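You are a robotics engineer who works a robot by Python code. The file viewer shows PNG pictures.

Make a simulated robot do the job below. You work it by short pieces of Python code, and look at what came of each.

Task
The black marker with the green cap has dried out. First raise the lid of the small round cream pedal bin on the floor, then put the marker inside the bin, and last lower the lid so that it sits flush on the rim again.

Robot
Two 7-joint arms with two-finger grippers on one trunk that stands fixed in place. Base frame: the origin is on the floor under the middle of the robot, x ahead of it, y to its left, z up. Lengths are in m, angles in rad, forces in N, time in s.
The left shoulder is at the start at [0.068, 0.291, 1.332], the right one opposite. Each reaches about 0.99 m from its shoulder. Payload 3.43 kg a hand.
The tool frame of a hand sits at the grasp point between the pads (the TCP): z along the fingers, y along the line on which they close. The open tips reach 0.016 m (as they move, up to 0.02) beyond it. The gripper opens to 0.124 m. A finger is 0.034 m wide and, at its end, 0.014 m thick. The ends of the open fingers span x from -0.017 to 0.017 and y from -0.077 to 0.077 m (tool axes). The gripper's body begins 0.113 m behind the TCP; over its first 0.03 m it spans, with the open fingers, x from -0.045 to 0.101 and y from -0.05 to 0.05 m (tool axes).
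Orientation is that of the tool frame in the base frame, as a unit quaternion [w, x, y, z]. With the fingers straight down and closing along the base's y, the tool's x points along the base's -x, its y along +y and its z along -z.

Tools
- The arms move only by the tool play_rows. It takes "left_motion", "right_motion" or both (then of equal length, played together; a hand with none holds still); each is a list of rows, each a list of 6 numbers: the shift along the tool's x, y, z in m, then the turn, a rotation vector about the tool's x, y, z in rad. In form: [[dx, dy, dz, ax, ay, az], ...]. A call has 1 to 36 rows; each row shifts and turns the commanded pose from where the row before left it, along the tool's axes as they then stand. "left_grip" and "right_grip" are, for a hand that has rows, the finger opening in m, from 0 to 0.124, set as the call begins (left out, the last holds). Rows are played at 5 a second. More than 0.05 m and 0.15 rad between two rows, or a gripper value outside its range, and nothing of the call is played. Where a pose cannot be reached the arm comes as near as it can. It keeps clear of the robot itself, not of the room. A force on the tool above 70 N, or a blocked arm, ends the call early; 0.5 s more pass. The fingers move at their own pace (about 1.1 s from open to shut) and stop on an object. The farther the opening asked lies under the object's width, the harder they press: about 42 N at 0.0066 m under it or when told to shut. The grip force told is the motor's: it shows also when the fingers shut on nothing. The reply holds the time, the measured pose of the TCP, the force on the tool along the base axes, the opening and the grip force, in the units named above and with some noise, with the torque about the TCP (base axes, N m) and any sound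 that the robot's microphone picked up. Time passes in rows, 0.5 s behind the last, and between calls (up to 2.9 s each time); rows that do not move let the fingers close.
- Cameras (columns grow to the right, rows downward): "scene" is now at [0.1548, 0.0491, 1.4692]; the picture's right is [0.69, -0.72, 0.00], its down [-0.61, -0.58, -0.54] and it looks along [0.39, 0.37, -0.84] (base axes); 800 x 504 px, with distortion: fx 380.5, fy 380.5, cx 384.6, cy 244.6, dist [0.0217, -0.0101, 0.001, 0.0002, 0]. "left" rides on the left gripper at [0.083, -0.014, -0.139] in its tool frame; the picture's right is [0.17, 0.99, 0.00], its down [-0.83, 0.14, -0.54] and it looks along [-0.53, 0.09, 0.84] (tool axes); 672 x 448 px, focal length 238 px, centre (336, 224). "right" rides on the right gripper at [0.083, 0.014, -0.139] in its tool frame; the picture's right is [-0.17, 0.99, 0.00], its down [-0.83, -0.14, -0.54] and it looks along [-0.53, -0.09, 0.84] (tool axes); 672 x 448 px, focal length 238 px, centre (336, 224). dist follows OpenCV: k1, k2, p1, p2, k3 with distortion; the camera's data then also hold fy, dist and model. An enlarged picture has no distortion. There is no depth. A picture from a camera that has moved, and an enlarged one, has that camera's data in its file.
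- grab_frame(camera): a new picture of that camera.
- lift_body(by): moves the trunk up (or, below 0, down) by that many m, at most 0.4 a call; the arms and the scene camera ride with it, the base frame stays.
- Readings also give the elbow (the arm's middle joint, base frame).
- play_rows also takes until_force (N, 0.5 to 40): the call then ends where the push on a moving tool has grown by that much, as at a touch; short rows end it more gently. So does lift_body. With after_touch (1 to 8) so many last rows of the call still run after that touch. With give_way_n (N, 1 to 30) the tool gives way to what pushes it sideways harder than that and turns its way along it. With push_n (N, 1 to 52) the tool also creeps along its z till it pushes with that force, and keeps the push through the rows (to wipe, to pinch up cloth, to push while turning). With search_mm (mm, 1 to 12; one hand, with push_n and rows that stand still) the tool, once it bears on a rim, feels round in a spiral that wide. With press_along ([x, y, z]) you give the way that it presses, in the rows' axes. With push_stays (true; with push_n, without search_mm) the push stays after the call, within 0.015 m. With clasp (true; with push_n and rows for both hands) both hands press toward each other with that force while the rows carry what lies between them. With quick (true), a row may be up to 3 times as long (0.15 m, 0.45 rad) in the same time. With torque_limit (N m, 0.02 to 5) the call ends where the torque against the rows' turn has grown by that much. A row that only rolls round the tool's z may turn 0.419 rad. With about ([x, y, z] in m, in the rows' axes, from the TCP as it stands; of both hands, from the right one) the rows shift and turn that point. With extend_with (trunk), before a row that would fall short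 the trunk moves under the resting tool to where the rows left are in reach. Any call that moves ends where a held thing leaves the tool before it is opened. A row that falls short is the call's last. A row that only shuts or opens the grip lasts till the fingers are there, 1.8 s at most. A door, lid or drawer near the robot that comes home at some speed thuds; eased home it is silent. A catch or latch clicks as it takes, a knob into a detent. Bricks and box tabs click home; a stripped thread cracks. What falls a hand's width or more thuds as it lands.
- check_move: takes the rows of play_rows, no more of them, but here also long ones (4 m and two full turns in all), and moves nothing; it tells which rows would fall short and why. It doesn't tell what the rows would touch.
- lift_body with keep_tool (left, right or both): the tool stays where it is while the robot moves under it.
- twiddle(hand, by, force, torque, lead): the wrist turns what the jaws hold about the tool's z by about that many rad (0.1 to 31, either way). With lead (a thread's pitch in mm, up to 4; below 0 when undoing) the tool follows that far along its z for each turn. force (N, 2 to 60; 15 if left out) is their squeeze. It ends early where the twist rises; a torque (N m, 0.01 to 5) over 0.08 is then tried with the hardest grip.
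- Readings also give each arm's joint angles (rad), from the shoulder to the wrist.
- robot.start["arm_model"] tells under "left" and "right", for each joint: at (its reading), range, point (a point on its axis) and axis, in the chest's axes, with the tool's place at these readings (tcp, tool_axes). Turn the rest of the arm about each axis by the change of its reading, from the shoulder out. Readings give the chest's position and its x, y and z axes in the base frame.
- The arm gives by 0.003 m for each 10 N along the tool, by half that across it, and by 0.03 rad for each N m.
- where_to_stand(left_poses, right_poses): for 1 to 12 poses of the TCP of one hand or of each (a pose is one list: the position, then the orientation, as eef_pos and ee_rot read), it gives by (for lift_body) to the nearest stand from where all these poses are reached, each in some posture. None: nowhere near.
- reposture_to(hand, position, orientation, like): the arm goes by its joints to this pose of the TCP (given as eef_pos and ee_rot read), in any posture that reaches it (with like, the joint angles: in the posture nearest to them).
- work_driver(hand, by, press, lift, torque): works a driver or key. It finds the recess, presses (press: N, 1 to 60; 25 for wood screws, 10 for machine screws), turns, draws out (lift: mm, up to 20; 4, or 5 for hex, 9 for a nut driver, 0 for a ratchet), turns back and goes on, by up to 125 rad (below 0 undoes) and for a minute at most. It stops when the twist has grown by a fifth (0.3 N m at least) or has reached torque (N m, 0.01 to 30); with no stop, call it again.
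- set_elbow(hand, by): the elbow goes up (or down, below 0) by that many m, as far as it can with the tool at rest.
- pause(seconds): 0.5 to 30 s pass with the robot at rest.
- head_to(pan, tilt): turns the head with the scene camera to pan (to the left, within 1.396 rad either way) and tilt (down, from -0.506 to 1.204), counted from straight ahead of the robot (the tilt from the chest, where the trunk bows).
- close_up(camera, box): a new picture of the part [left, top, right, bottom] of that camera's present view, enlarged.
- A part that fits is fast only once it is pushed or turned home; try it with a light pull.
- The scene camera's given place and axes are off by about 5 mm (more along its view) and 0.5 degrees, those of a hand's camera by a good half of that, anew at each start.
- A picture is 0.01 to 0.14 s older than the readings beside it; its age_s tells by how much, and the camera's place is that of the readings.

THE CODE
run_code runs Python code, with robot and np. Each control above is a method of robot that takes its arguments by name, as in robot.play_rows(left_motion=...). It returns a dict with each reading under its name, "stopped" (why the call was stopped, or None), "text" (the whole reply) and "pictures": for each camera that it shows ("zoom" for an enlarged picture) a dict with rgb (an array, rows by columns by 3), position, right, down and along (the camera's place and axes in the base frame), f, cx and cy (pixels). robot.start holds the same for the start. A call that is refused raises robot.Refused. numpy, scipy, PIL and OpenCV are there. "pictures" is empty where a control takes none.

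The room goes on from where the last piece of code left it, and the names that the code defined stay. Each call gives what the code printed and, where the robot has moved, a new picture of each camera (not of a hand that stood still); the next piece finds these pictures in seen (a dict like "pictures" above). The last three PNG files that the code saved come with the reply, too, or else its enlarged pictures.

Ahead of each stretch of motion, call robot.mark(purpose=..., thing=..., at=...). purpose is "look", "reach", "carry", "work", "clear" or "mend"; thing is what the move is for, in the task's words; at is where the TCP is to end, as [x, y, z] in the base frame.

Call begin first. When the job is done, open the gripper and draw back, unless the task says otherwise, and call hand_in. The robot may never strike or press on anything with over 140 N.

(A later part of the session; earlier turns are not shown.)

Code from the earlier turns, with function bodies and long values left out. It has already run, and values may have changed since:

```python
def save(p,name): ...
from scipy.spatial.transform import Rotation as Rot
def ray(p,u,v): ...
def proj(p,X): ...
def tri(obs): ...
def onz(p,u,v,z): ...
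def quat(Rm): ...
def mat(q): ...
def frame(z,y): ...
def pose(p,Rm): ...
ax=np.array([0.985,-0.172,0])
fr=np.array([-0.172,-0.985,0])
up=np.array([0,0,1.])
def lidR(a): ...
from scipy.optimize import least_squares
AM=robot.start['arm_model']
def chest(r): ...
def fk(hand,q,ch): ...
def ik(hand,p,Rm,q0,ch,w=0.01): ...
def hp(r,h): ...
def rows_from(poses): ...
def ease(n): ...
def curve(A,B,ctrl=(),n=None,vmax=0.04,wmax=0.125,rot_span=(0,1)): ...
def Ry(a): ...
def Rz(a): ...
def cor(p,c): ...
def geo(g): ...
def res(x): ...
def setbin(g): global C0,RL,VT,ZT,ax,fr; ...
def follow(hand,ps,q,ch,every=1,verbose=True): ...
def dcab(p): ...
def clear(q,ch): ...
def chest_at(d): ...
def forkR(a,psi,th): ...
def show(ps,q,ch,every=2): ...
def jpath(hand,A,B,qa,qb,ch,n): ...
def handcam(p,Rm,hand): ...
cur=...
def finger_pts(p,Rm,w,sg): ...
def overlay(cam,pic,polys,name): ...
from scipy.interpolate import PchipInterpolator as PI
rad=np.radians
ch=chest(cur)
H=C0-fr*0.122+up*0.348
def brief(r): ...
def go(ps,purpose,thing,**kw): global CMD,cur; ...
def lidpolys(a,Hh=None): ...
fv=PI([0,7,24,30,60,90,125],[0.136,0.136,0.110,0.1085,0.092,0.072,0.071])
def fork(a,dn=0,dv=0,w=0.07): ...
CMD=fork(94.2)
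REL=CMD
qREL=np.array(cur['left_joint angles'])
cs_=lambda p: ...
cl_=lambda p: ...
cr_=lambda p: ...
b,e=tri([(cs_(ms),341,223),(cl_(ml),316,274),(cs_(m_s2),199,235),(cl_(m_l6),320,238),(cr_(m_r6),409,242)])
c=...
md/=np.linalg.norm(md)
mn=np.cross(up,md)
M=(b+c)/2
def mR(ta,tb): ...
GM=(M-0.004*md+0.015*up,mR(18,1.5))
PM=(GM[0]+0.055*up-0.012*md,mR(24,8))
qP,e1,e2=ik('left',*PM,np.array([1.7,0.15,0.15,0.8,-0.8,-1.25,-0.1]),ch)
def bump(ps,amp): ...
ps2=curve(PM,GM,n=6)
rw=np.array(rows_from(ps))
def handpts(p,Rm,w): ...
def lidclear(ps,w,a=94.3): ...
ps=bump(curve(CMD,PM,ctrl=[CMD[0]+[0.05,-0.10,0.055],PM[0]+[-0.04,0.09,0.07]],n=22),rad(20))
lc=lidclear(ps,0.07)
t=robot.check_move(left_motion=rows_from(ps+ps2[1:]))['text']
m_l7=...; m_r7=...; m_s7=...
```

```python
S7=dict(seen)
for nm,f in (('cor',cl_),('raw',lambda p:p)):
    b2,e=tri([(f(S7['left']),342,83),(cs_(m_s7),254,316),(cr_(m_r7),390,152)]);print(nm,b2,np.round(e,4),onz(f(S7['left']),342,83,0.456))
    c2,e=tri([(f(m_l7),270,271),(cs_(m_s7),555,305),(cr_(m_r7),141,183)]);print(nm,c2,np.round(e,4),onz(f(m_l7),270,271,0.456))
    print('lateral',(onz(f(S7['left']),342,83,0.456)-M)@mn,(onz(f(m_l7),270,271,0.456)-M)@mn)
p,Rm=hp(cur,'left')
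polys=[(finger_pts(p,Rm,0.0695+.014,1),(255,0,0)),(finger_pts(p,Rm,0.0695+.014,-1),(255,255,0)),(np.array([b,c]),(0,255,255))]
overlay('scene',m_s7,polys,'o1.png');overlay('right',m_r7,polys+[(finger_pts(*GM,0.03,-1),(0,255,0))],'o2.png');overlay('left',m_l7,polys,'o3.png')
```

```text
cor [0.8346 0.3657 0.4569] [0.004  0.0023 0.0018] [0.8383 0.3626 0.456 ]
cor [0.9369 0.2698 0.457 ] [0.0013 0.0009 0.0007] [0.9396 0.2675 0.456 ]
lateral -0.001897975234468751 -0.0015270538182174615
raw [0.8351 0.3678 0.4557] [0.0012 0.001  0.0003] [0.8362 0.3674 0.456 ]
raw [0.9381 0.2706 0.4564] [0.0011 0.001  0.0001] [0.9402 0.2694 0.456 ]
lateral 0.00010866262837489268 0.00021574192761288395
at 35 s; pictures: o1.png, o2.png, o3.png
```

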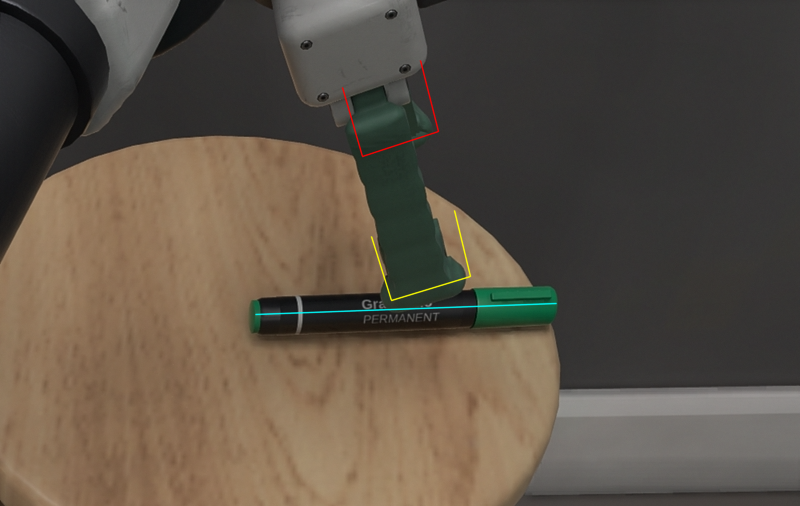

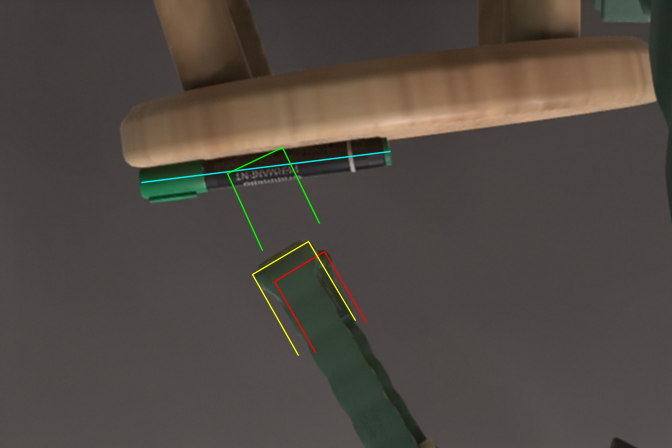

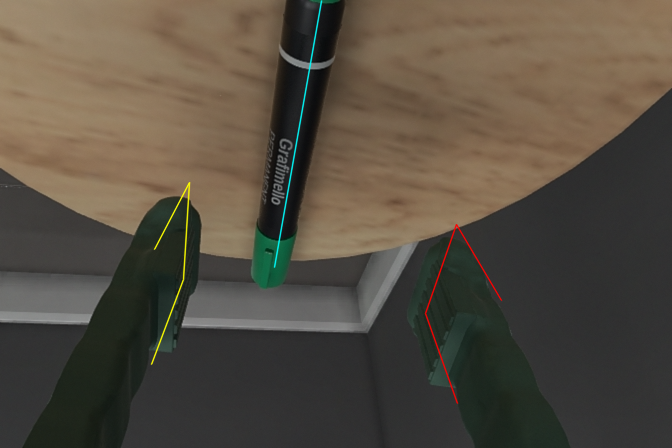

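```python
GM=(np.r_[(M-0.002*md-0.001*mn)[:2],0.4695],mR(10,1.0))
ps=curve(CMD,GM,n=7,rot_span=(0,0.85))
show(ps,np.array(cur['left_joint angles']),ch,2)
t=robot.check_move(left_motion=rows_from(ps))['text'];print(t)
if t.startswith('every row'):
    go(ps,'reach','black marker with the green cap',left_grip=0.04,until_force=5)
    a=robot.close_up(camera='left',box=[220,110,460,270]);a=robot.close_up(camera='right',box=[320,235,432,310])
```

```text
0 [ 1.57 -0.04  0.4   1.17 -0.41 -1.57 -0.7 ] 0.0 elb [0.45 0.29 0.66] wr [0.78 0.38 0.75] cab 0.433
2 [ 1.61 -0.01  0.34  1.07 -0.37 -1.57 -0.68] 0.0 elb [0.46 0.3  0.67] wr [0.8  0.37 0.74] cab 0.431
4 [ 1.69  0.03  0.24  0.87 -0.31 -1.55 -0.65] 0.0 elb [0.48 0.31 0.7 ] wr [0.83 0.36 0.73] cab 0.428
6 [ 1.77  0.06  0.17  0.66 -0.26 -1.5  -0.65] 0.0 elb [0.5  0.32 0.73] wr [0.85 0.35 0.72] cab 0.426
7 [ 1.78  0.06  0.17  0.64 -0.25 -1.48 -0.65] 0.0 elb [0.5  0.32 0.73] wr [0.85 0.35 0.71] cab 0.426
every row is in reach
stopped None
clock 37.4
left_eef_pos [0.8838, 0.3198, 0.4698]
left_ee_rot [0.083, 0.37, 0.925, -0.027]
left_ft_force [0.5, -0.8, 1.3]
left_wrist_torque [-0.07, 0.05, -0.01]
left_width 0.0395
left_grip_force 0.0
left_joint angles [1.782, 0.059, 0.169, 0.63, -0.264, -1.485, -0.649]
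left_elbow [0.4991, 0.3184, 0.73]
chest position [0.1501, -0.0006, 0.9343]
["left joints allow a turn about the tool's z of: [2.793, -4.712]"]
err [-0.0008 -0.0004  0.0003] [-0.0043  0.0042 -0.0038]
at 37 s; pictures: scene, left, 156_zoom.png, 157_zoom.png
```

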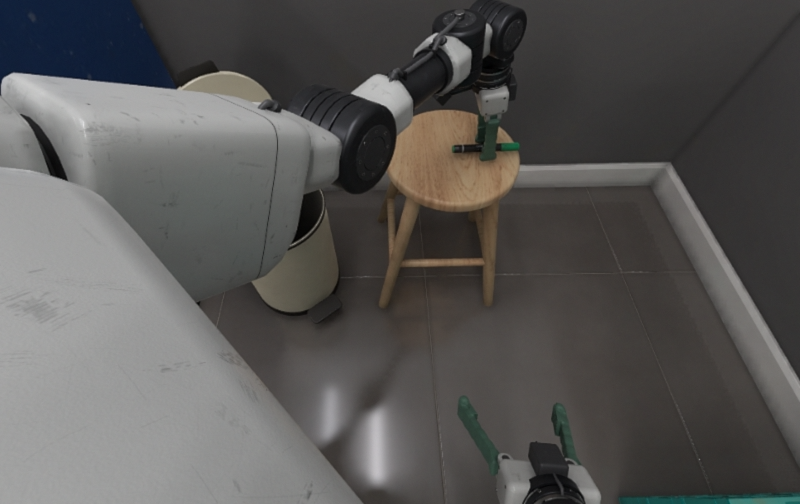

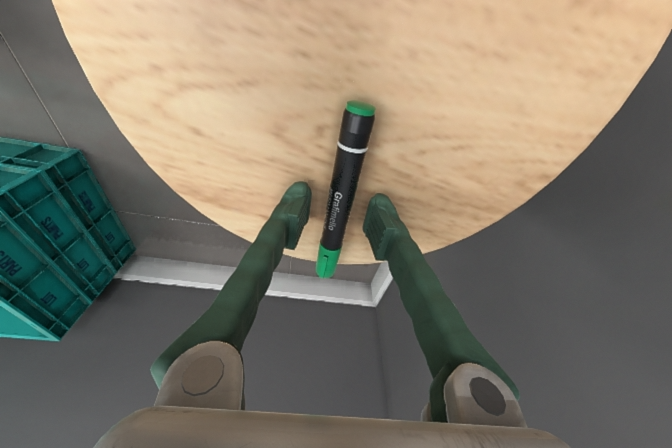

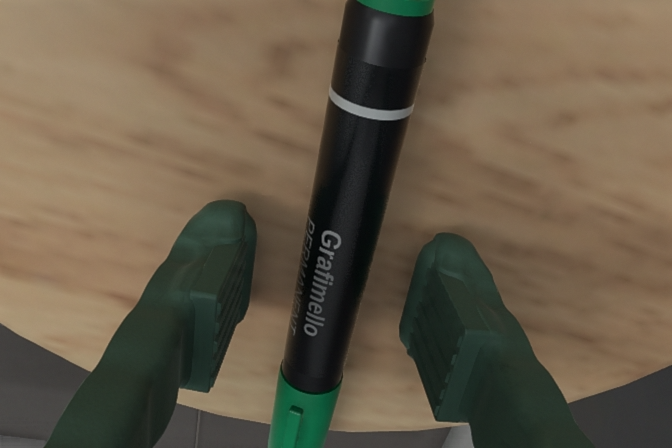

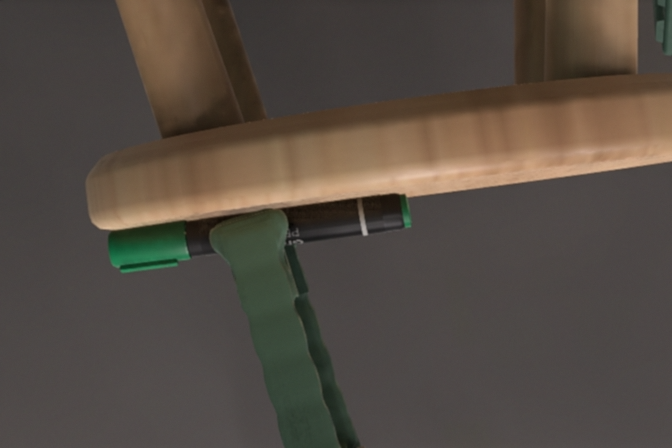

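```python
B=(CMD[0]-0.001*up,CMD[1])
go([CMD,B,B,B],'reach','black marker with the green cap',left_grip=0.013)
a=robot.close_up(camera='left',box=[220,110,460,270])
hd=np.array([np.cos(rad(35)),np.sin(rad(35)),0])
def dR(tl):
    zz=-up*np.cos(rad(tl))+hd*np.sin(rad(tl));return frame(zz,np.cross(hd,zz))
DROP=(C0+0.02*hd+0.01*fr+0.275*up,dR(10));OVER=(C0-0.01*hd+0.02*fr+0.42*up,dR(22))
psC=bump(curve(CMD,OVER,ctrl=[CMD[0]+[-0.03,0.02,0.13],OVER[0]+[0.03,-0.04,0.13]],n=22),rad(18))
psD=curve(OVER,DROP,n=7)
q=show(psC+psD[1:],np.array(cur['left_joint angles']),ch,2)
print(np.array([p for p,_ in psC])[::2])
print(lidclear(psC+psD[1:],0.02))
def rimclear(ps,w):
    o=[]
    for p,Rm in ps:
        P=np.vstack([handpts(p,Rm,w),p+np.array([[x,0,0.014-0.176*x] for x in(-.075,.075)])@Rm.T])-C0
        o.append(np.hypot(np.hypot(P[:,0],P[:,1])-0.119,np.maximum(P[:,2]-0.345,0)).min()-0.006)
    return np.round(o,3)
print(rimclear(psC+psD[1:],0.05))
rw=np.array(rows_from(psC+psD[1:]));print(np.linalg.norm(rw[:,:3],axis=1).max(),np.linalg.norm(rw[:,3:],axis=1).max())
print(robot.check_move(left_motion=rw.tolist())['text'])
```

```text
stopped None
clock 38.0
left_eef_pos [0.8842, 0.32, 0.4692]
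left_ee_rot [0.082, 0.37, 0.925, -0.027]
left_ft_force [-0.2, -0.7, 1.6]
left_wrist_torque [0.02, 0.03, -0.01]
left_width 0.0172
left_grip_force 14.4
left_joint angles [1.782, 0.059, 0.169, 0.627, -0.264, -1.482, -0.649]
left_elbow [0.4991, 0.3184, 0.73]
chest position [0.1504, -0.0005, 0.9342]
["left joints allow a turn about the tool's z of: [2.793, -4.712]"]
err [-0.0004 -0.0002  0.0007] [-0.0035  0.006  -0.0039]
0 [ 1.78  0.06  0.16  0.64 -0.26 -1.48 -0.64] 0.0 elb [0.5  0.32 0.73] wr [0.85 0.35 0.71] cab 0.426
2 [ 1.62  0.03  0.2   0.97 -0.28 -1.53 -0.6 ] 0.0 elb [0.46 0.31 0.68] wr [0.81 0.35 0.72] cab 0.428
4 [ 1.49  0.    0.23  1.25 -0.26 -1.55 -0.55] 0.0 elb [0.43 0.3  0.64] wr [0.77 0.35 0.73] cab 0.431
6 [ 1.37 -0.02  0.27  1.5  -0.24 -1.58 -0.5 ] 0.0 elb [0.39 0.29 0.61] wr [0.72 0.36 0.74] cab 0.433
8 [ 1.25 -0.04  0.32  1.74 -0.2  -1.62 -0.45] 0.0 elb [0.35 0.29 0.58] wr [0.65 0.38 0.75] cab 0.434
10 [ 1.13 -0.05  0.4   1.94 -0.17 -1.66 -0.42] 0.0 elb [0.31 0.28 0.56] wr [0.59 0.41 0.75] cab 0.434
12 [ 1.02 -0.08  0.5   2.08 -0.13 -1.69 -0.41] 0.0 elb [0.27 0.28 0.55] wr [0.53 0.44 0.74] cab 0.399
14 [ 0.95 -0.1   0.62  2.16 -0.08 -1.7  -0.42] 0.0 elb [0.24 0.27 0.54] wr [0.48 0.46 0.73] cab 0.359
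16 [ 0.9  -0.12  0.73  2.17 -0.03 -1.69 -0.42] 0.0 elb [0.22 0.27 0.54] wr [0.44 0.49 0.71] cab 0.319
18 [ 0.87 -0.12  0.8   2.13  0.   -1.66 -0.39] 0.0 elb [0.21 0.27 0.54] wr [0.42 0.51 0.68] cab 0.29
20 [ 0.85 -0.11  0.82  2.08  0.04 -1.63 -0.33] 0.0 elb [0.2  0.27 0.54] wr [0.42 0.53 0.66] cab 0.275
22 [ 0.83 -0.09  0.81  2.04  0.06 -1.61 -0.28] 0.0 elb [0.19 0.28 0.53] wr [0.42 0.53 0.65] cab 0.27
24 [ 0.84 -0.06  0.81  1.92  0.06 -1.57 -0.27] 0.0 elb [0.2  0.29 0.53] wr [0.43 0.55 0.62] cab 0.273
26 [ 0.87 -0.01  0.79  1.72  0.07 -1.5  -0.25] 0.0 elb [0.21 0.31 0.54] wr [0.45 0.57 0.57] cab 0.276
28 [ 0.91  0.04  0.78  1.52  0.07 -1.44 -0.24] 0.0 elb [0.23 0.33 0.54] wr [0.48 0.58 0.53] cab 0.279
29 [ 0.93  0.06  0.78  1.46  0.07 -1.42 -0.24] 0.0 elb [0.23 0.34 0.54] wr [0.48 0.59 0.52] cab 0.28
[[0.8846 0.3202 0.4685]
 [0.8784 0.3242 0.4856]
 [0.8616 0.3349 0.5078]
 [0.8295 0.3552 0.5284]
 [0.7811 0.386  0.5418]
 [0.7203 0.4249 0.5447]
 [0.655  0.4674 0.536 ]
 [0.5942 0.508  0.5171]
 [0.5458 0.5417 0.4913]
 [0.5137 0.5658 0.4632]
 [0.4969 0.5802 0.4378]
 [0.4907 0.5869 0.42  ]]
[0.351 0.346 0.34  0.333 0.323 0.312 0.3   0.286 0.273 0.262 0.253 0.247
 0.231 0.211 0.191 0.175 0.161 0.148 0.138 0.13  0.125 0.12  0.118 0.114
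 0.108 0.101 0.09  0.08  0.071 0.066]
[0.303 0.303 0.302 0.298 0.292 0.283 0.27  0.253 0.234 0.212 0.191 0.17
 0.153 0.139 0.128 0.118 0.108 0.096 0.084 0.072 0.062 0.053 0.046 0.039
 0.03  0.032 0.035 0.029 0.024 0.018]
0.03946388470102427 0.08069455682540753
every row is in reach
at 38 s; pictures: scene, left, 160_zoom.png
```

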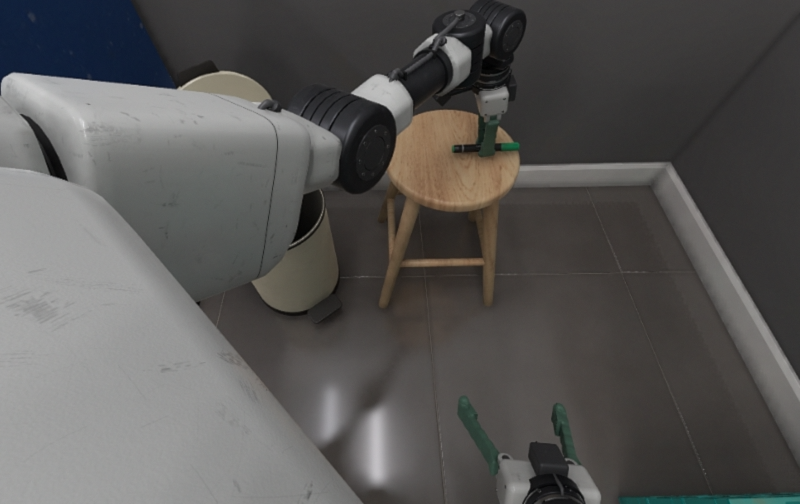

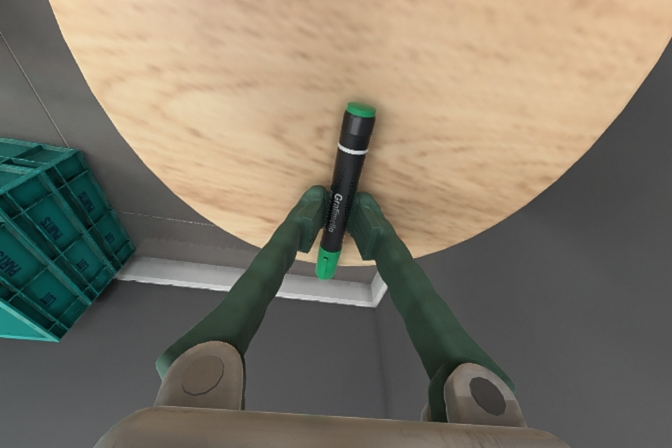

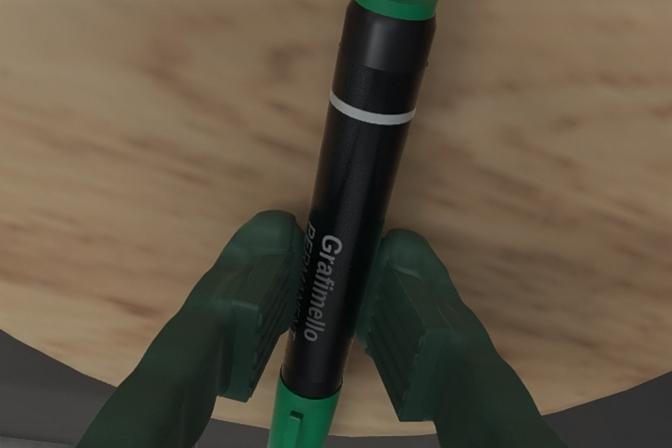

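```python
from scipy.spatial.transform import Slerp
from scipy.ndimage import gaussian_filter1d
def retime(ps,n,sm=8):
    P=np.array([p for p,_ in ps]);Rs=Rot.from_matrix([r for _,r in ps])
    d=np.r_[0,np.cumsum(np.hypot(np.linalg.norm(np.diff(P,axis=0),axis=1),0.25*(Rs[:-1].inv()*Rs[1:]).magnitude())+1e-9)];d/=d[-1]
    s=np.linspace(0,1,300);Pd=np.stack([np.interp(s,d,P[:,i]) for i in range(3)],1);V=(Rs[0].inv()*Slerp(d,Rs)(s)).as_rotvec()
    Z=np.c_[Pd,V];Z=gaussian_filter1d(np.pad(Z,((60,60),(0,0)),mode='reflect',reflect_type='odd'),sm,axis=0)[60:-60]
    Z=np.stack([np.interp(ease(n),s,Z[:,i]) for i in range(6)],1)
    return [(z[:3],(Rs[0]*Rot.from_rotvec(z[3:])).as_matrix()) for z in Z]
DROP=(C0+0.008*hd+0.005*fr+0.275*up,dR(10));OVER=(C0-0.006*hd+0.012*fr+0.42*up,dR(22))
psC=bump(curve(CMD,OVER,ctrl=[CMD[0]+[-0.025,0.02,0.14],OVER[0]+[0.02,-0.03,0.13]],n=22),rad(18))
ps=retime(psC+curve(OVER,DROP,n=7)[1:],28)
q=show(ps,np.array(cur['left_joint angles']),ch,7)
rc=rimclear(ps,0.02);lc=lidclear(ps,0.02);print(rc.min(),lc.min())
print([round(min((p+Rm@[x,0,0.014-0.176*x])[2] for x in(-.07,.07)),3) for p,Rm in ps[:16]])
t=robot.check_move(left_motion=rows_from(ps))['text'];print(t)
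if t.startswith('every row') and rc.min()>0.015:
    go(ps,'carry','black marker with the green cap')
    a=robot.close_up(camera='scene',box=[130,60,400,300]);a=robot.close_up(camera='right',box=[450,150,672,330])
```

```text
0 [ 1.78  0.06  0.16  0.64 -0.26 -1.48 -0.64] 0.0 elb [0.5  0.32 0.73] wr [0.85 0.35 0.71] cab 0.426
7 [ 1.36 -0.02  0.28  1.54 -0.23 -1.6  -0.49] 0.0 elb [0.39 0.29 0.61] wr [0.71 0.37 0.75] cab 0.433
14 [ 1.02 -0.08  0.57  2.1  -0.12 -1.7  -0.44] 0.0 elb [0.27 0.28 0.55] wr [0.51 0.45 0.74] cab 0.382
21 [ 0.86 -0.08  0.84  2.01  0.04 -1.61 -0.31] 0.0 elb [0.2  0.28 0.54] wr [0.42 0.54 0.65] cab 0.268
28 [ 0.91  0.05  0.79  1.49  0.07 -1.42 -0.25] 0.0 elb [0.23 0.33 0.54] wr [0.47 0.59 0.52] cab 0.275
0.018 0.069
[np.float64(0.455), np.float64(0.458), np.float64(0.463), np.float64(0.47), np.float64(0.479), np.float64(0.487), np.float64(0.495), np.float64(0.502), np.float64(0.507), np.float64(0.51), np.float64(0.511), np.float64(0.511), np.float64(0.508), np.float64(0.503), np.float64(0.496), np.float64(0.488)]
every row is in reach
stopped None
clock 45.7
left_eef_pos [0.5088, 0.6135, 0.2746]
left_ee_rot [0.081, -0.298, 0.951, 0.027]
left_ft_force [1.1, 1.1, -0.1]
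left_wrist_torque [0.01, 0.02, 0.01]
left_width 0.0172
left_grip_force 15.9
left_joint angles [1.164, -0.026, 0.922, 1.374, 1.0, -1.274, -1.306]
left_elbow [0.3156, 0.3088, 0.5641]
chest position [0.1504, -0.0006, 0.9344]
["left joints allow a turn about the tool's z of: [0.698, -5.76]"]
err [ 0.0012  0.0015 -0.0004] [ 0.0004  0.0047 -0.0033]
at 46 s; pictures: scene, left, 165_zoom.png, 166_zoom.png
```

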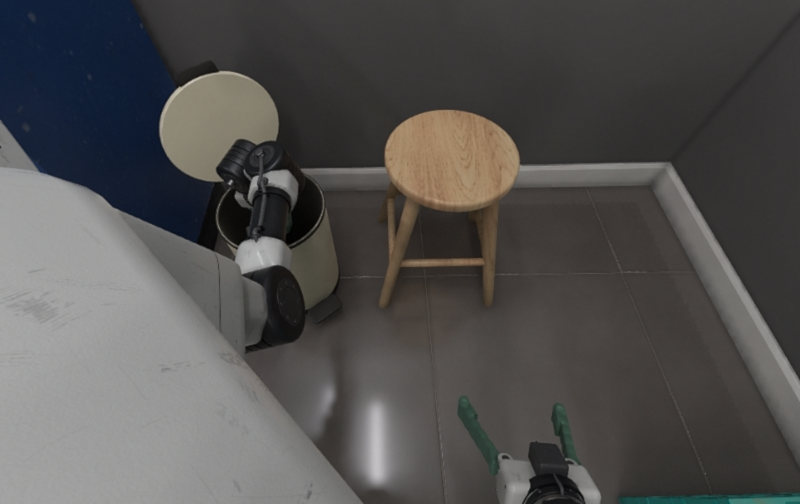

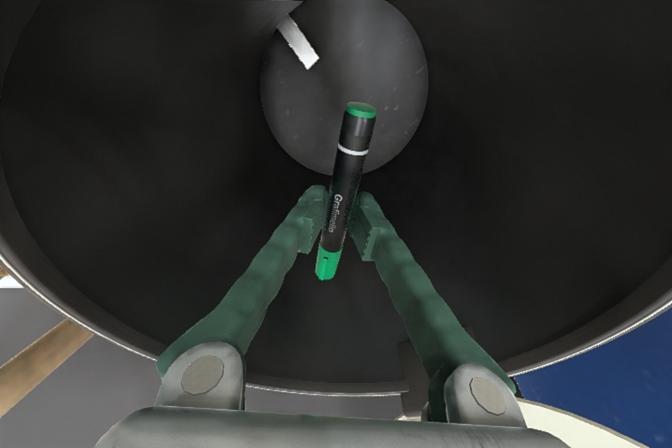

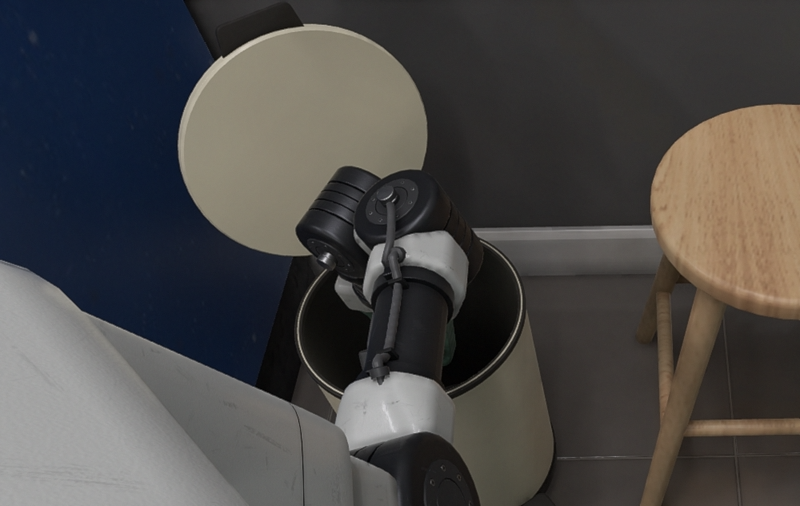

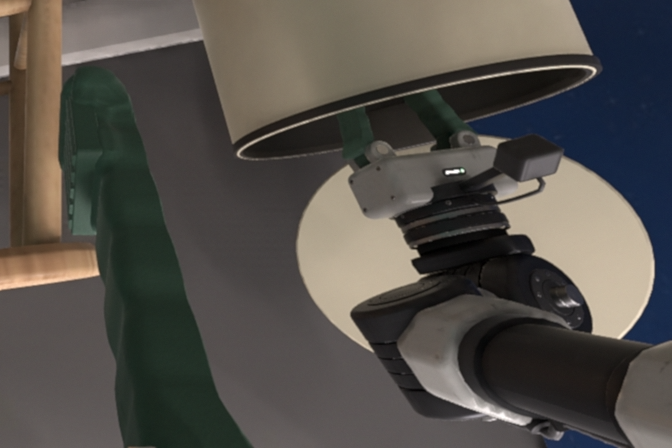

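```python
go([CMD,CMD,CMD],'clear','black marker with the green cap',left_grip=0.07)
a=robot.close_up(camera='left',box=[200,0,485,190])
```

```text
stopped None
clock 46.8
left_eef_pos [0.5088, 0.6136, 0.2741]
left_ee_rot [0.081, -0.297, 0.951, 0.025]
left_ft_force [0.3, 0.4, -0.7]
left_wrist_torque [-0.02, -0.01, -0.02]
left_width 0.0691
left_grip_force 0.2
left_joint angles [1.164, -0.026, 0.927, 1.374, 0.995, -1.276, -1.306]
left_elbow [0.3193, 0.3079, 0.5645]
chest position [0.1504, -0.0005, 0.9343]
["left joints allow a turn about the tool's z of: [0.698, -5.76]", 'heard: thud']
err [ 0.0012  0.0016 -0.0009] [-0.0032  0.0036 -0.0055]
at 47 s; pictures: scene, left, 169_zoom.png
```

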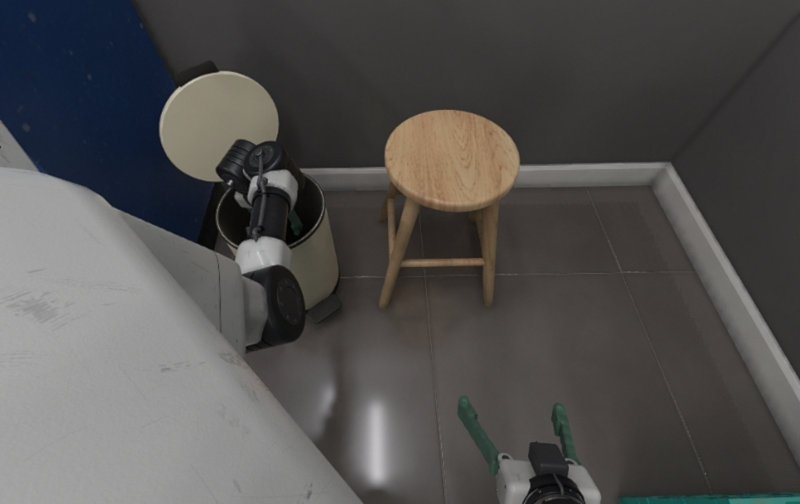

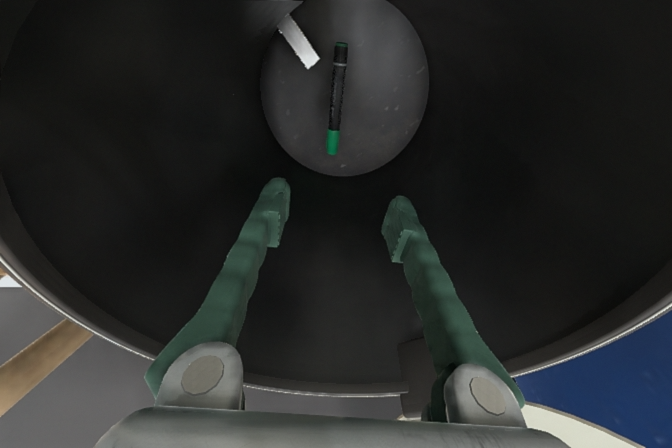

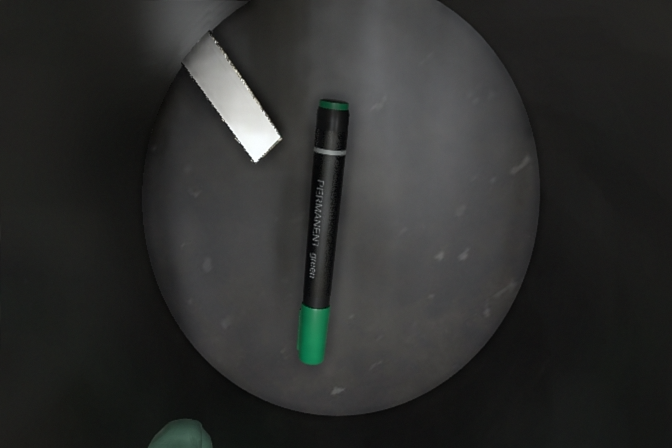

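```python
q0=np.array(cur['left_joint angles'])
def spline(keys,n):
    P=np.array([p for p,_ in keys]);Rs=Rot.from_matrix([r for _,r in keys])
    d=np.r_[0,np.cumsum(np.linalg.norm(np.diff(P,axis=0),axis=1)**0.7)];d/=d[-1]
    f=PI(d,np.c_[P,(Rs[0].inv()*Rs).as_rotvec()])
    return [(z[:3],(Rs[0]*Rot.from_rotvec(z[3:])).as_matrix()) for z in f(ease(n))]
def tR(az,tl,roll=0):
    h=np.array([np.cos(rad(az)),np.sin(rad(az)),0]);zz=-up*np.cos(rad(tl))+h*np.sin(rad(tl))
    return frame(zz,np.cross(h,zz))@Rz(rad(roll))
IN=fork(91.5,dv=0.007)
z=REL[1][:,2];azr=np.degrees(np.arctan2(z[1],z[0]));tlr=np.degrees(np.arccos(-z[2]));print(azr,tlr,np.degrees(Rot.from_matrix(tR(azr,tlr).T@REL[1]).as_rotvec()))
keys=[CMD,(C0+[0.008,0.0,0.385],tR(42,33,8)),(C0+[0.0,0.02,0.53],tR(49,52,32)),(np.array([0.488,0.685,0.615]),tR(52,54,50)),(REL[0]+[0,0,0.002],tR(azr,tlr+6,55)),IN]
ps=spline(keys,24)
q=show(ps,q0,ch,2)
print(rimclear(ps,0.07)[:10]);print(lidclear(ps,0.07))
cl=[fork(a,dv=0.007*np.clip((a-40)/30,0,1)) for a in np.linspace(91.5,30,12)[1:]]
q=show(cl,q,ch,2)
rw=np.array(rows_from(ps));print(np.linalg.norm(rw[:,:3],axis=1).max(),np.linalg.norm(rw[:,3:],axis=1).max())
print(robot.check_move(left_motion=rows_from(ps+cl))['text'])
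```

```text
53.45306318562354 48.104692785425016 [ 0.     -0.     70.1278]
0 [ 1.16 -0.03  0.93  1.38  0.99 -1.27 -1.3 ] 0.0 elb [0.32 0.3  0.57] wr [0.47 0.59 0.52] cab 0.275
2 [ 1.16 -0.1   0.97  1.51  0.94 -1.26 -1.32] 0.0 elb [0.31 0.28 0.56] wr [0.46 0.58 0.53] cab 0.273
4 [ 1.17 -0.19  1.05  1.67  0.83 -1.22 -1.32] 0.0 elb [0.31 0.25 0.57] wr [0.44 0.56 0.55] cab 0.272
6 [ 1.2  -0.3   1.15  1.84  0.65 -1.18 -1.3 ] 0.0 elb [0.32 0.21 0.58] wr [0.42 0.53 0.58] cab 0.273
8 [ 1.23 -0.39  1.21  2.    0.48 -1.15 -1.27] 0.0 elb [0.32 0.17 0.59] wr [0.4  0.51 0.61] cab 0.277
10 [ 1.05 -0.4   1.07  2.13  0.27 -1.12 -1.05] 0.0 elb [0.27 0.17 0.57] wr [0.39 0.49 0.64] cab 0.278
12 [ 1.01 -0.39  1.01  2.24  0.26 -1.12 -1.15] 0.0 elb [0.25 0.17 0.56] wr [0.38 0.49 0.67] cab 0.268
14 [ 1.03 -0.27  0.86  2.31  0.73 -1.21 -1.64] 0.0 elb [0.27 0.21 0.56] wr [0.37 0.5  0.72] cab 0.251
16 [ 1.42 -0.15  1.01  2.32  1.47 -1.23 -2.78] 0.0 elb [0.4  0.26 0.61] wr [0.37 0.52 0.75] cab 0.227
18 [ 1.53 -0.1   1.11  2.26  1.42 -1.23 -2.91] 0.0 elb [0.43 0.28 0.64] wr [0.37 0.55 0.76] cab 0.205
20 [ 1.52 -0.05  1.11  2.18  1.32 -1.23 -2.85] 0.0 elb [0.43 0.3  0.64] wr [0.38 0.57 0.76] cab 0.191
22 [ 1.5  -0.02  1.09  2.1   1.31 -1.22 -2.92] 0.0 elb [0.42 0.31 0.63] wr [0.39 0.59 0.76] cab 0.19
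24 [ 1.47  0.    1.06  2.03  1.3  -1.21 -2.97] 0.0 elb [0.41 0.32 0.63] wr [0.4  0.6  0.75] cab 0.193
[0.018 0.022 0.027 0.027 0.027 0.027 0.039 0.057 0.062 0.075]
[0.069 0.073 0.078 0.078 0.074 0.068 0.067 0.068 0.069 0.069 0.068 0.067
 0.065 0.061 0.055 0.044 0.036 0.026 0.016 0.011 0.016 0.017 0.011 0.007
 0.004]
0 [ 1.45 -0.08  1.08  2.11  1.2  -1.21 -2.91] 0.0 elb [0.41 0.29 0.62] wr [0.4  0.58 0.75] cab 0.205
2 [ 1.44 -0.28  1.19  2.25  0.78 -1.21 -2.65] 0.0 elb [0.4  0.21 0.62] wr [0.38 0.53 0.73] cab 0.229
4 [ 1.14 -0.4   1.13  2.34  0.14 -1.17 -1.89] 0.0 elb [0.3  0.17 0.58] wr [0.36 0.49 0.71] cab 0.254
6 [ 0.82 -0.4   0.94  2.38 -0.04 -1.04 -1.48] 0.0 elb [0.19 0.16 0.56] wr [0.35 0.45 0.69] cab 0.275
8 [ 0.6  -0.4   0.8   2.36 -0.08 -0.88 -1.3 ] 0.0 elb [0.11 0.16 0.56] wr [0.33 0.43 0.65] cab 0.289
10 [ 0.45 -0.4   0.7   2.3  -0.08 -0.68 -1.21] 0.0 elb [0.06 0.16 0.57] wr [0.31 0.41 0.61] cab 0.302
0.028661703603986687 0.10160229523188483
left hand would fall short: row 7, 8, 9, 10, 11, 29, 31, 32, 33, 34, 35 (row 7: the arm would meet the robot's body; short by 0.022 m and 0.07 rad; another posture of the arm reaches the last pose; with extend_with the robot looks for a place from which the rows are in reach)
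at 47 s; pictures: scene
```

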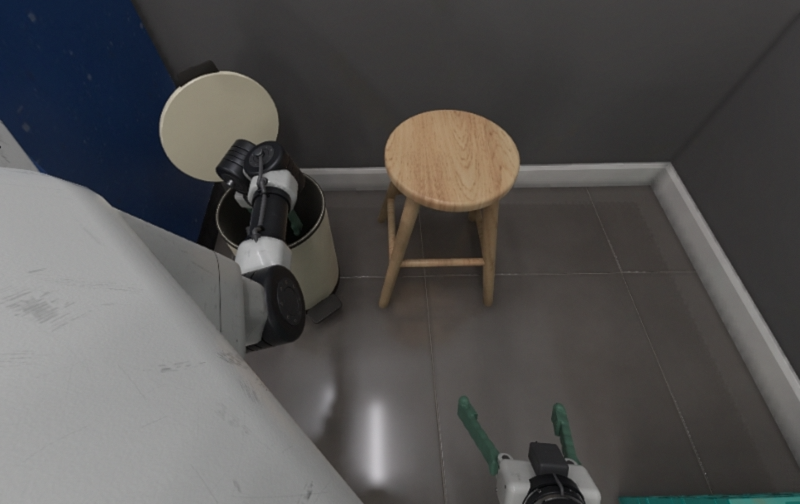

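```python
m=AM['left'];PT=np.array(m['point']);AXS=np.array(m['axis']);AXS=AXS/np.linalg.norm(AXS,axis=1)[:,None];AT=np.array(m['at']);RG=np.array(m['range'])
KS=[np.array([[0,-a[2],a[1]],[a[2],0,-a[0]],[-a[1],a[0],0]]) for a in AXS];K2=[k@k for k in KS];TA=np.array(m['tool_axes']).T;TC=np.array(m['tcp']);I3=np.eye(3)
def fkj(q):
    Rm=ch[1].copy();t=ch[0].copy();P=np.zeros((7,3));Aa=np.zeros((7,3))
    for i in range(7):
        P[i]=Rm@PT[i]+t;Aa[i]=Rm@AXS[i];d=q[i]-AT[i]
        Rm=Rm@(I3+np.sin(d)*KS[i]+(1-np.cos(d))*K2[i]);t=P[i]-Rm@PT[i]
    p=Rm@TC+t
    return p,Rm@TA,np.vstack([np.cross(Aa,p-P).T,Aa.T])
def track(ps,q):
    Q=[];q=q.copy()
    for p,Rm in ps:
        for g in (0.34,0.5,1,1):
            a,B,J=fkj(q);E=Rm@B.T;e=np.r_[p-a,0.5*np.array([E[2,1]-E[1,2],E[0,2]-E[2,0],E[1,0]-E[0,1]])]
            q=q+g*J.T@np.linalg.solve(J@J.T+1e-5*np.eye(6),e)
        Q.append(q)
    return np.array(Q)
qOPEN=np.array([0.87,0.2,0.95,2.07,-0.36,-1.40,-0.85])
def mk(x,n=24):
    return spline([CMD,(C0+[0.008+x[0],x[1],0.385],tR(x[2],x[3],x[4])),(C0+[x[5],x[6],0.53],tR(x[7],x[8],x[9])),(np.array([0.488+x[10],0.685,0.617]),tR(x[11],x[12],x[13])),(REL[0]+[0,0,0.003],REL[1]),IN],n)
x0=np.array([0,0,35,22,0, 0.005,0.02,43,40,28, 0.0,50,48,58.]);sc=np.array([.006,.006,15,8,15,.015,.015,15,8,15,.01,10,6,12])
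def cost(x):
    Q=track(mk(x),q0)
    return np.r_[(x-x0)/sc*0.12,(Q[-1]-qOPEN)*1.0,np.minimum(Q[:,1]+0.06,0)*6,np.maximum(Q[:,3]-2.3,0)*5,np.maximum(np.abs(Q[:,4])-1.2,0)*4,np.minimum(Q[:,5]+1.85,0)*4]
s=least_squares(cost,x0,x_scale=sc,diff_step=None,max_nfev=25);print(np.round(s.x,3))
ps=mk(s.x);Q=track(ps,q0);print(np.round(Q[::2],2))
print(rimclear(ps,0.07)[:10]);print(lidclear(ps,0.07));print(min(clear(q,ch) for q in Q))
print(np.round(track(cl,Q[-1])[::2],2))
rw=np.array(rows_from(ps));print(np.linalg.norm(rw[:,:3],axis=1).max(),np.linalg.norm(rw[:,3:],axis=1).max())
print(robot.check_move(left_motion=rows_from(ps+cl))['text'])
```

```text
[-0.     0.    29.831 22.855  0.713  0.008  0.023 47.275 39.445 25.128
  0.011 51.741 59.207 55.937]
[[ 1.16 -0.03  0.93  1.38  0.99 -1.27 -1.3 ]
 [ 1.14 -0.05  0.91  1.47  1.01 -1.32 -1.34]
 [ 1.1  -0.06  0.87  1.59  1.04 -1.38 -1.37]
 [ 1.05 -0.06  0.81  1.73  1.09 -1.45 -1.4 ]
 [ 0.97 -0.02  0.71  1.88  1.14 -1.53 -1.38]
 [ 0.82  0.12  0.5   2.03  1.19 -1.58 -1.22]
 [ 0.66  0.36  0.29  2.16  1.19 -1.57 -0.93]
 [ 0.47  0.69  0.11  2.27  1.13 -1.5  -0.61]
 [ 0.25  0.92  0.11  2.32  1.08 -1.35 -0.52]
 [ 0.9   0.04  1.01  2.28 -0.36 -1.41 -0.86]
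 [ 1.02  0.1   1.06  2.19 -0.41 -1.55 -1.  ]
 [ 0.97  0.14  1.03  2.13 -0.4  -1.49 -0.95]
 [ 0.89  0.18  0.96  2.09 -0.36 -1.42 -0.87]]
[0.018 0.024 0.029 0.028 0.027 0.027 0.031 0.048 0.061 0.077]
[0.069 0.071 0.073 0.076 0.073 0.069 0.066 0.067 0.068 0.067 0.064 0.061
 0.058 0.054 0.049 0.042 0.035 0.027 0.015 0.014 0.019 0.018 0.011 0.007
 0.004]
0.1674726579209215
[[ 0.81  0.17  0.91  2.15 -0.33 -1.39 -0.82]
 [ 0.53  0.29  0.68  2.26 -0.12 -1.31 -0.65]
 [ 0.18  0.95  0.02  2.33  1.03 -1.26 -0.71]
 [ 0.34  0.84 -0.24  2.36  1.44 -1.11 -1.14]
 [ 0.31  0.8  -0.35  2.35  1.4  -0.94 -1.06]
 [ 0.28  0.77 -0.45  2.28  1.33 -0.78 -0.94]]
0.029053083081768245 0.17547194255789353
every row is in reach
at 47 s; pictures: scene
```

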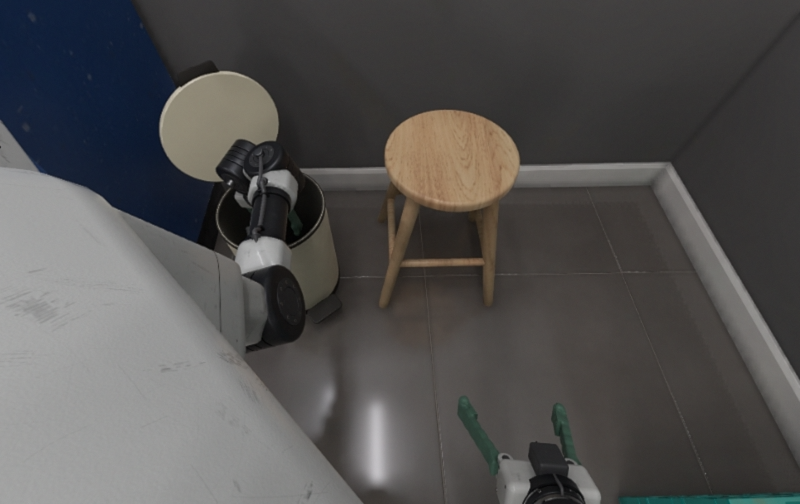

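```python
def forkc(a,x,dn=0,w=0.07):
    y=rad(PI([0,20,60,92],[45,50,x[14],x[15]])(a));bb=float(PI([0,16,30,60,92],[18,33,35,x[16],x[17]])(a))
    Rm=lidR(rad(bb))@frame(ax*np.cos(y)-fr*np.sin(y),up)
    K=C0-0.012*ax+fr*(fv(a)+0.007*np.clip((a-40)/30,0,1))+up*(ZT-0.015+dn)
    return H+lidR(rad(a))@(K-H)-Rm@np.array([0.010,-(w/2+0.008),0.012]),Rm
def mk(x,n=24):
    IN=forkc(91.5,x);o=forkc(92,x)
    rel=(REL[0]+[0,0,0.003]+(REL[1]-o[1])@[0,0.043,0.012],o[1])
    return spline([CMD,(C0+[0.008+x[0],x[1],0.385],tR(x[2],x[3],x[4])),(C0+[x[5],x[6],0.53],tR(x[7],x[8],x[9])),(np.array([0.488+x[10],0.685,0.617]),tR(x[11],x[12],x[13])),rel,IN],n)
def mkc(x): return [forkc(a,x) for a in np.linspace(91.5,0,20)[1:]]
x0=np.array([0,0,35,24,3, 0.005,0.02,45,44,32, 0.0,51,52,60., 62,68,37,43]);sc=np.array([.006,.006,15,8,15,.015,.015,15,8,15,.01,10,6,12,8,6,5,3])
def cost(x):
    pp=mk(x);Q=track(pp+mkc(x),q0);dQ=np.diff(Q,axis=0);rw=np.array(rows_from(pp))[:,3:]
    return np.r_[(x-x0)/sc*0.08,(dQ*[1.5,1.5,1.5,1,1,1,1]).ravel(),2*rw.ravel(),np.minimum(Q[:,1]+0.04,0)*4,np.maximum(np.abs(Q[:,4])-1.2,0)*3]
s=least_squares(cost,x0,x_scale=sc,max_nfev=25);xs=s.x;print(np.round(xs,3))
ps=mk(xs);cl=mkc(xs);Q=track(ps+cl,q0);print(np.round(Q[::3],2))
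q=show(ps+cl,q0,ch,3)
print(rimclear(ps,0.07)[:10]);print(lidclear(ps,0.07));print(min(clear(q,ch) for q in Q))
rw=np.array(rows_from(ps));print(np.linalg.norm(rw[:,:3],axis=1).max(),np.linalg.norm(rw[:,3:],axis=1).max())
print(robot.check_move(left_motion=rows_from(ps+cl[::2]))['text'])
```

```text
[-0.     0.002 29.976 21.979 17.241  0.     0.032 38.16  35.605 40.28
  0.    49.317 45.532 60.471 61.354 72.26  34.228 42.916]
[[ 1.16 -0.03  0.93  1.38  0.99 -1.27 -1.3 ]
 [ 1.1  -0.05  0.86  1.53  1.   -1.35 -1.4 ]
 [ 1.01 -0.04  0.77  1.74  0.99 -1.47 -1.5 ]
 [ 0.91  0.02  0.69  1.95  0.97 -1.59 -1.54]
 [ 0.81  0.14  0.61  2.14  0.93 -1.66 -1.49]
 [ 0.71  0.32  0.55  2.28  0.84 -1.7  -1.37]
 [ 0.63  0.44  0.52  2.26  0.77 -1.59 -1.32]
 [ 0.67  0.45  0.53  2.15  0.74 -1.51 -1.37]
 [ 0.75  0.35  0.56  2.08  0.7  -1.42 -1.46]
 [ 0.62  0.25  0.48  2.24  0.73 -1.27 -1.45]
 [ 0.49  0.15  0.41  2.35  0.68 -1.11 -1.4 ]
 [ 0.35  0.1   0.33  2.37  0.58 -0.95 -1.23]
 [ 0.23  0.06  0.24  2.32  0.5  -0.75 -1.1 ]
 [ 0.16  0.03  0.17  2.21  0.46 -0.5  -1.04]
 [ 0.16 -0.03  0.07  1.97  0.51 -0.1  -1.13]]
0 [ 1.16 -0.03  0.93  1.38  0.99 -1.27 -1.3 ] 0.0 elb [0.32 0.3  0.57] wr [0.47 0.59 0.52] cab 0.275
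3 [ 1.1  -0.05  0.86  1.53  1.   -1.35 -1.39] 0.0 elb [0.29 0.3  0.56] wr [0.46 0.58 0.55] cab 0.272
6 [ 1.   -0.04  0.77  1.74  0.98 -1.47 -1.49] 0.0 elb [0.26 0.3  0.55] wr [0.44 0.57 0.59] cab 0.262
9 [ 0.91  0.01  0.7   1.95  0.94 -1.59 -1.53] 0.0 elb [0.23 0.32 0.54] wr [0.41 0.56 0.65] cab 0.249
12 [ 0.82  0.12  0.62  2.14  0.89 -1.66 -1.48] 0.0 elb [0.19 0.36 0.54] wr [0.39 0.56 0.72] cab 0.238
15 [ 0.72  0.3   0.57  2.28  0.81 -1.7  -1.36] 0.0 elb [0.16 0.42 0.56] wr [0.38 0.55 0.78] cab 0.231
18 [ 0.63  0.42  0.53  2.26  0.74 -1.59 -1.31] 0.0 elb [0.13 0.46 0.58] wr [0.38 0.56 0.78] cab 0.206
21 [ 0.67  0.44  0.54  2.15  0.7  -1.51 -1.35] 0.0 elb [0.14 0.47 0.58] wr [0.4  0.58 0.77] cab 0.19
24 [ 0.75  0.35  0.57  2.08  0.66 -1.42 -1.42] 0.0 elb [0.17 0.44 0.56] wr [0.42 0.59 0.75] cab 0.194
27 [ 0.61  0.27  0.48  2.24  0.72 -1.27 -1.42] 0.0 elb [0.12 0.41 0.55] wr [0.39 0.53 0.73] cab 0.226
30 [ 0.48  0.18  0.38  2.34  0.71 -1.11 -1.39] 0.0 elb [0.07 0.37 0.55] wr [0.36 0.48 0.7 ] cab 0.257
33 [ 0.34  0.13  0.3   2.37  0.61 -0.95 -1.23] 0.0 elb [0.02 0.35 0.57] wr [0.34 0.44 0.67] cab 0.28
36 [ 0.22  0.1   0.22  2.32  0.54 -0.75 -1.1 ] 0.0 elb [-0.02  0.34  0.58] wr [0.32 0.41 0.63] cab 0.297
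39 [ 0.16  0.07  0.14  2.21  0.5  -0.5  -1.03] 0.0 elb [-0.04  0.32  0.59] wr [0.3  0.39 0.57] cab 0.314
42 [ 0.16  0.    0.04  1.97  0.55 -0.1  -1.11] 0.0 elb [-0.04  0.29  0.59] wr [0.28 0.35 0.48] cab 0.339
43 [ 0.19 -0.01  0.02  1.83  0.59  0.07 -1.14] 0.0 elb [-0.03  0.29  0.59] wr [0.27 0.34 0.44] cab 0.343
[0.018 0.024 0.028 0.027 0.026 0.026 0.029 0.045 0.061 0.075]
[0.069 0.071 0.074 0.074 0.07  0.065 0.063 0.064 0.064 0.062 0.06  0.056
 0.052 0.046 0.04  0.034 0.029 0.022 0.014 0.014 0.019 0.016 0.01  0.006
 0.004]
0.1898105621997262
0.02935833650432463 0.08481634376888002
left hand would fall short: row 28 (row 28: the arm would meet the robot's body; short by 0.034 m and 0.052 rad; another posture of the arm reaches the last pose; with extend_with the robot looks for a place from which the rows are in reach)
at 47 s; pictures: scene
```

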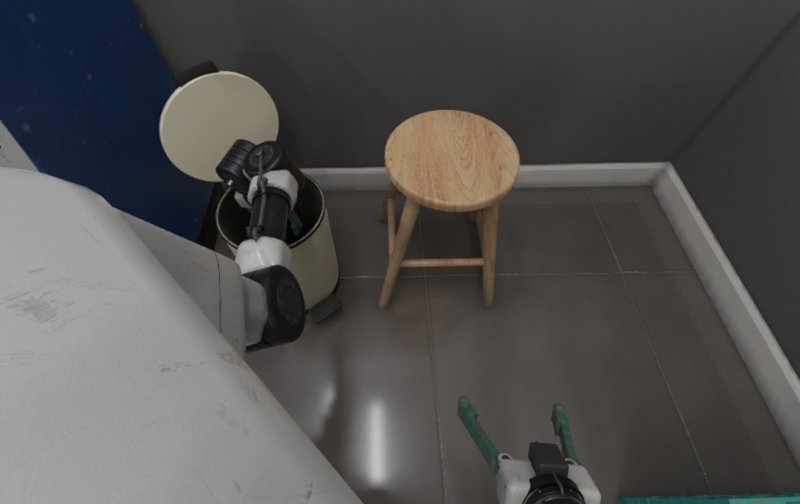

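```python
def cost(x):
    pp=mk(x);Q=track(pp+mkc(x),q0);dQ=np.diff(Q,axis=0);rw=np.array(rows_from(pp))[:,3:]
    return np.r_[(x-x0)/sc*0.08,(dQ*[1.5,1.5,1.5,1,1,1,1]).ravel(),2*rw.ravel(),np.minimum(Q[:,1]+0.04,0)*4,np.maximum(np.abs(Q[:,4])-1.2,0)*3,np.minimum(Q[26:37,1]-0.36,0)*3]
s=least_squares(cost,xs,x_scale=sc,max_nfev=25);xs=s.x;print(np.round(xs,3))
ps=mk(xs);cl=mkc(xs);Q=track(ps+cl,q0);print(np.round(Q[::3],2))
rc=rimclear(ps,0.07);lc=lidclear(ps,0.07);cb=min(clear(q,ch) for q in Q);print(rc.min(),lc[15:],cb)
t=robot.check_move(left_motion=rows_from(ps+cl[:10]+[cl[13],cl[-1]]))['text'];print(t)
if t.startswith('every row') and rc.min()>0.015 and lc[:21].min()>0.011 and cb>0.15:
    go(ps,'reach','lid of the cream pedal bin')
    a=robot.close_up(camera='left',box=[200,120,470,300]);a=robot.close_up(camera='right',box=[480,210,672,360])
```

```text
[-0.     0.001 32.347 21.444 17.897  0.002  0.033 41.012 34.74  41.441
  0.002 51.744 44.673 61.715 61.405 74.663 34.674 42.806]
[[ 1.16 -0.03  0.93  1.38  0.99 -1.27 -1.3 ]
 [ 1.1  -0.04  0.85  1.53  1.01 -1.35 -1.39]
 [ 0.99 -0.02  0.74  1.73  1.03 -1.47 -1.48]
 [ 0.87  0.07  0.61  1.95  1.04 -1.6  -1.48]
 [ 0.76  0.23  0.51  2.13  1.   -1.67 -1.4 ]
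 [ 0.65  0.43  0.46  2.27  0.91 -1.72 -1.26]
 [ 0.55  0.58  0.43  2.25  0.83 -1.63 -1.19]
 [ 0.59  0.59  0.43  2.14  0.8  -1.56 -1.23]
 [ 0.67  0.5   0.44  2.06  0.77 -1.46 -1.31]
 [ 0.51  0.46  0.35  2.23  0.84 -1.31 -1.27]
 [ 0.39  0.43  0.21  2.34  0.95 -1.14 -1.28]
 [ 0.28  0.38  0.11  2.37  0.88 -0.97 -1.16]
 [ 0.19  0.35  0.02  2.32  0.82 -0.77 -1.04]
 [ 0.15  0.31 -0.08  2.2   0.79 -0.54 -0.95]
 [ 0.17  0.22 -0.19  1.95  0.84 -0.17 -1.01]]
0.018 [0.033 0.029 0.022 0.015 0.014 0.019 0.016 0.01  0.006 0.004] 0.19004690699565674
every row is in reach
stopped None
clock 52.5
left_eef_pos [0.5167, 0.7513, 0.5889]
left_ee_rot [0.151, 0.117, 0.903, 0.384]
left_ft_force [0.7, 0.7, 0.4]
left_wrist_torque [0.01, -0.01, 0.0]
left_width 0.0691
left_grip_force 0.1
left_joint angles [0.696, 0.501, 0.426, 2.046, 0.873, -1.471, -1.408]
left_elbow [0.1544, 0.4857, 0.5868]
chest position [0.1506, -0.0005, 0.9341]
["left joints allow a turn about the tool's z of: [3.491, -5.061]"]
err [ 0.0011  0.0024 -0.0015] [-0.0096  0.0021  0.0026]
at 52 s; pictures: scene, left, 179_zoom.png, 180_zoom.png
```

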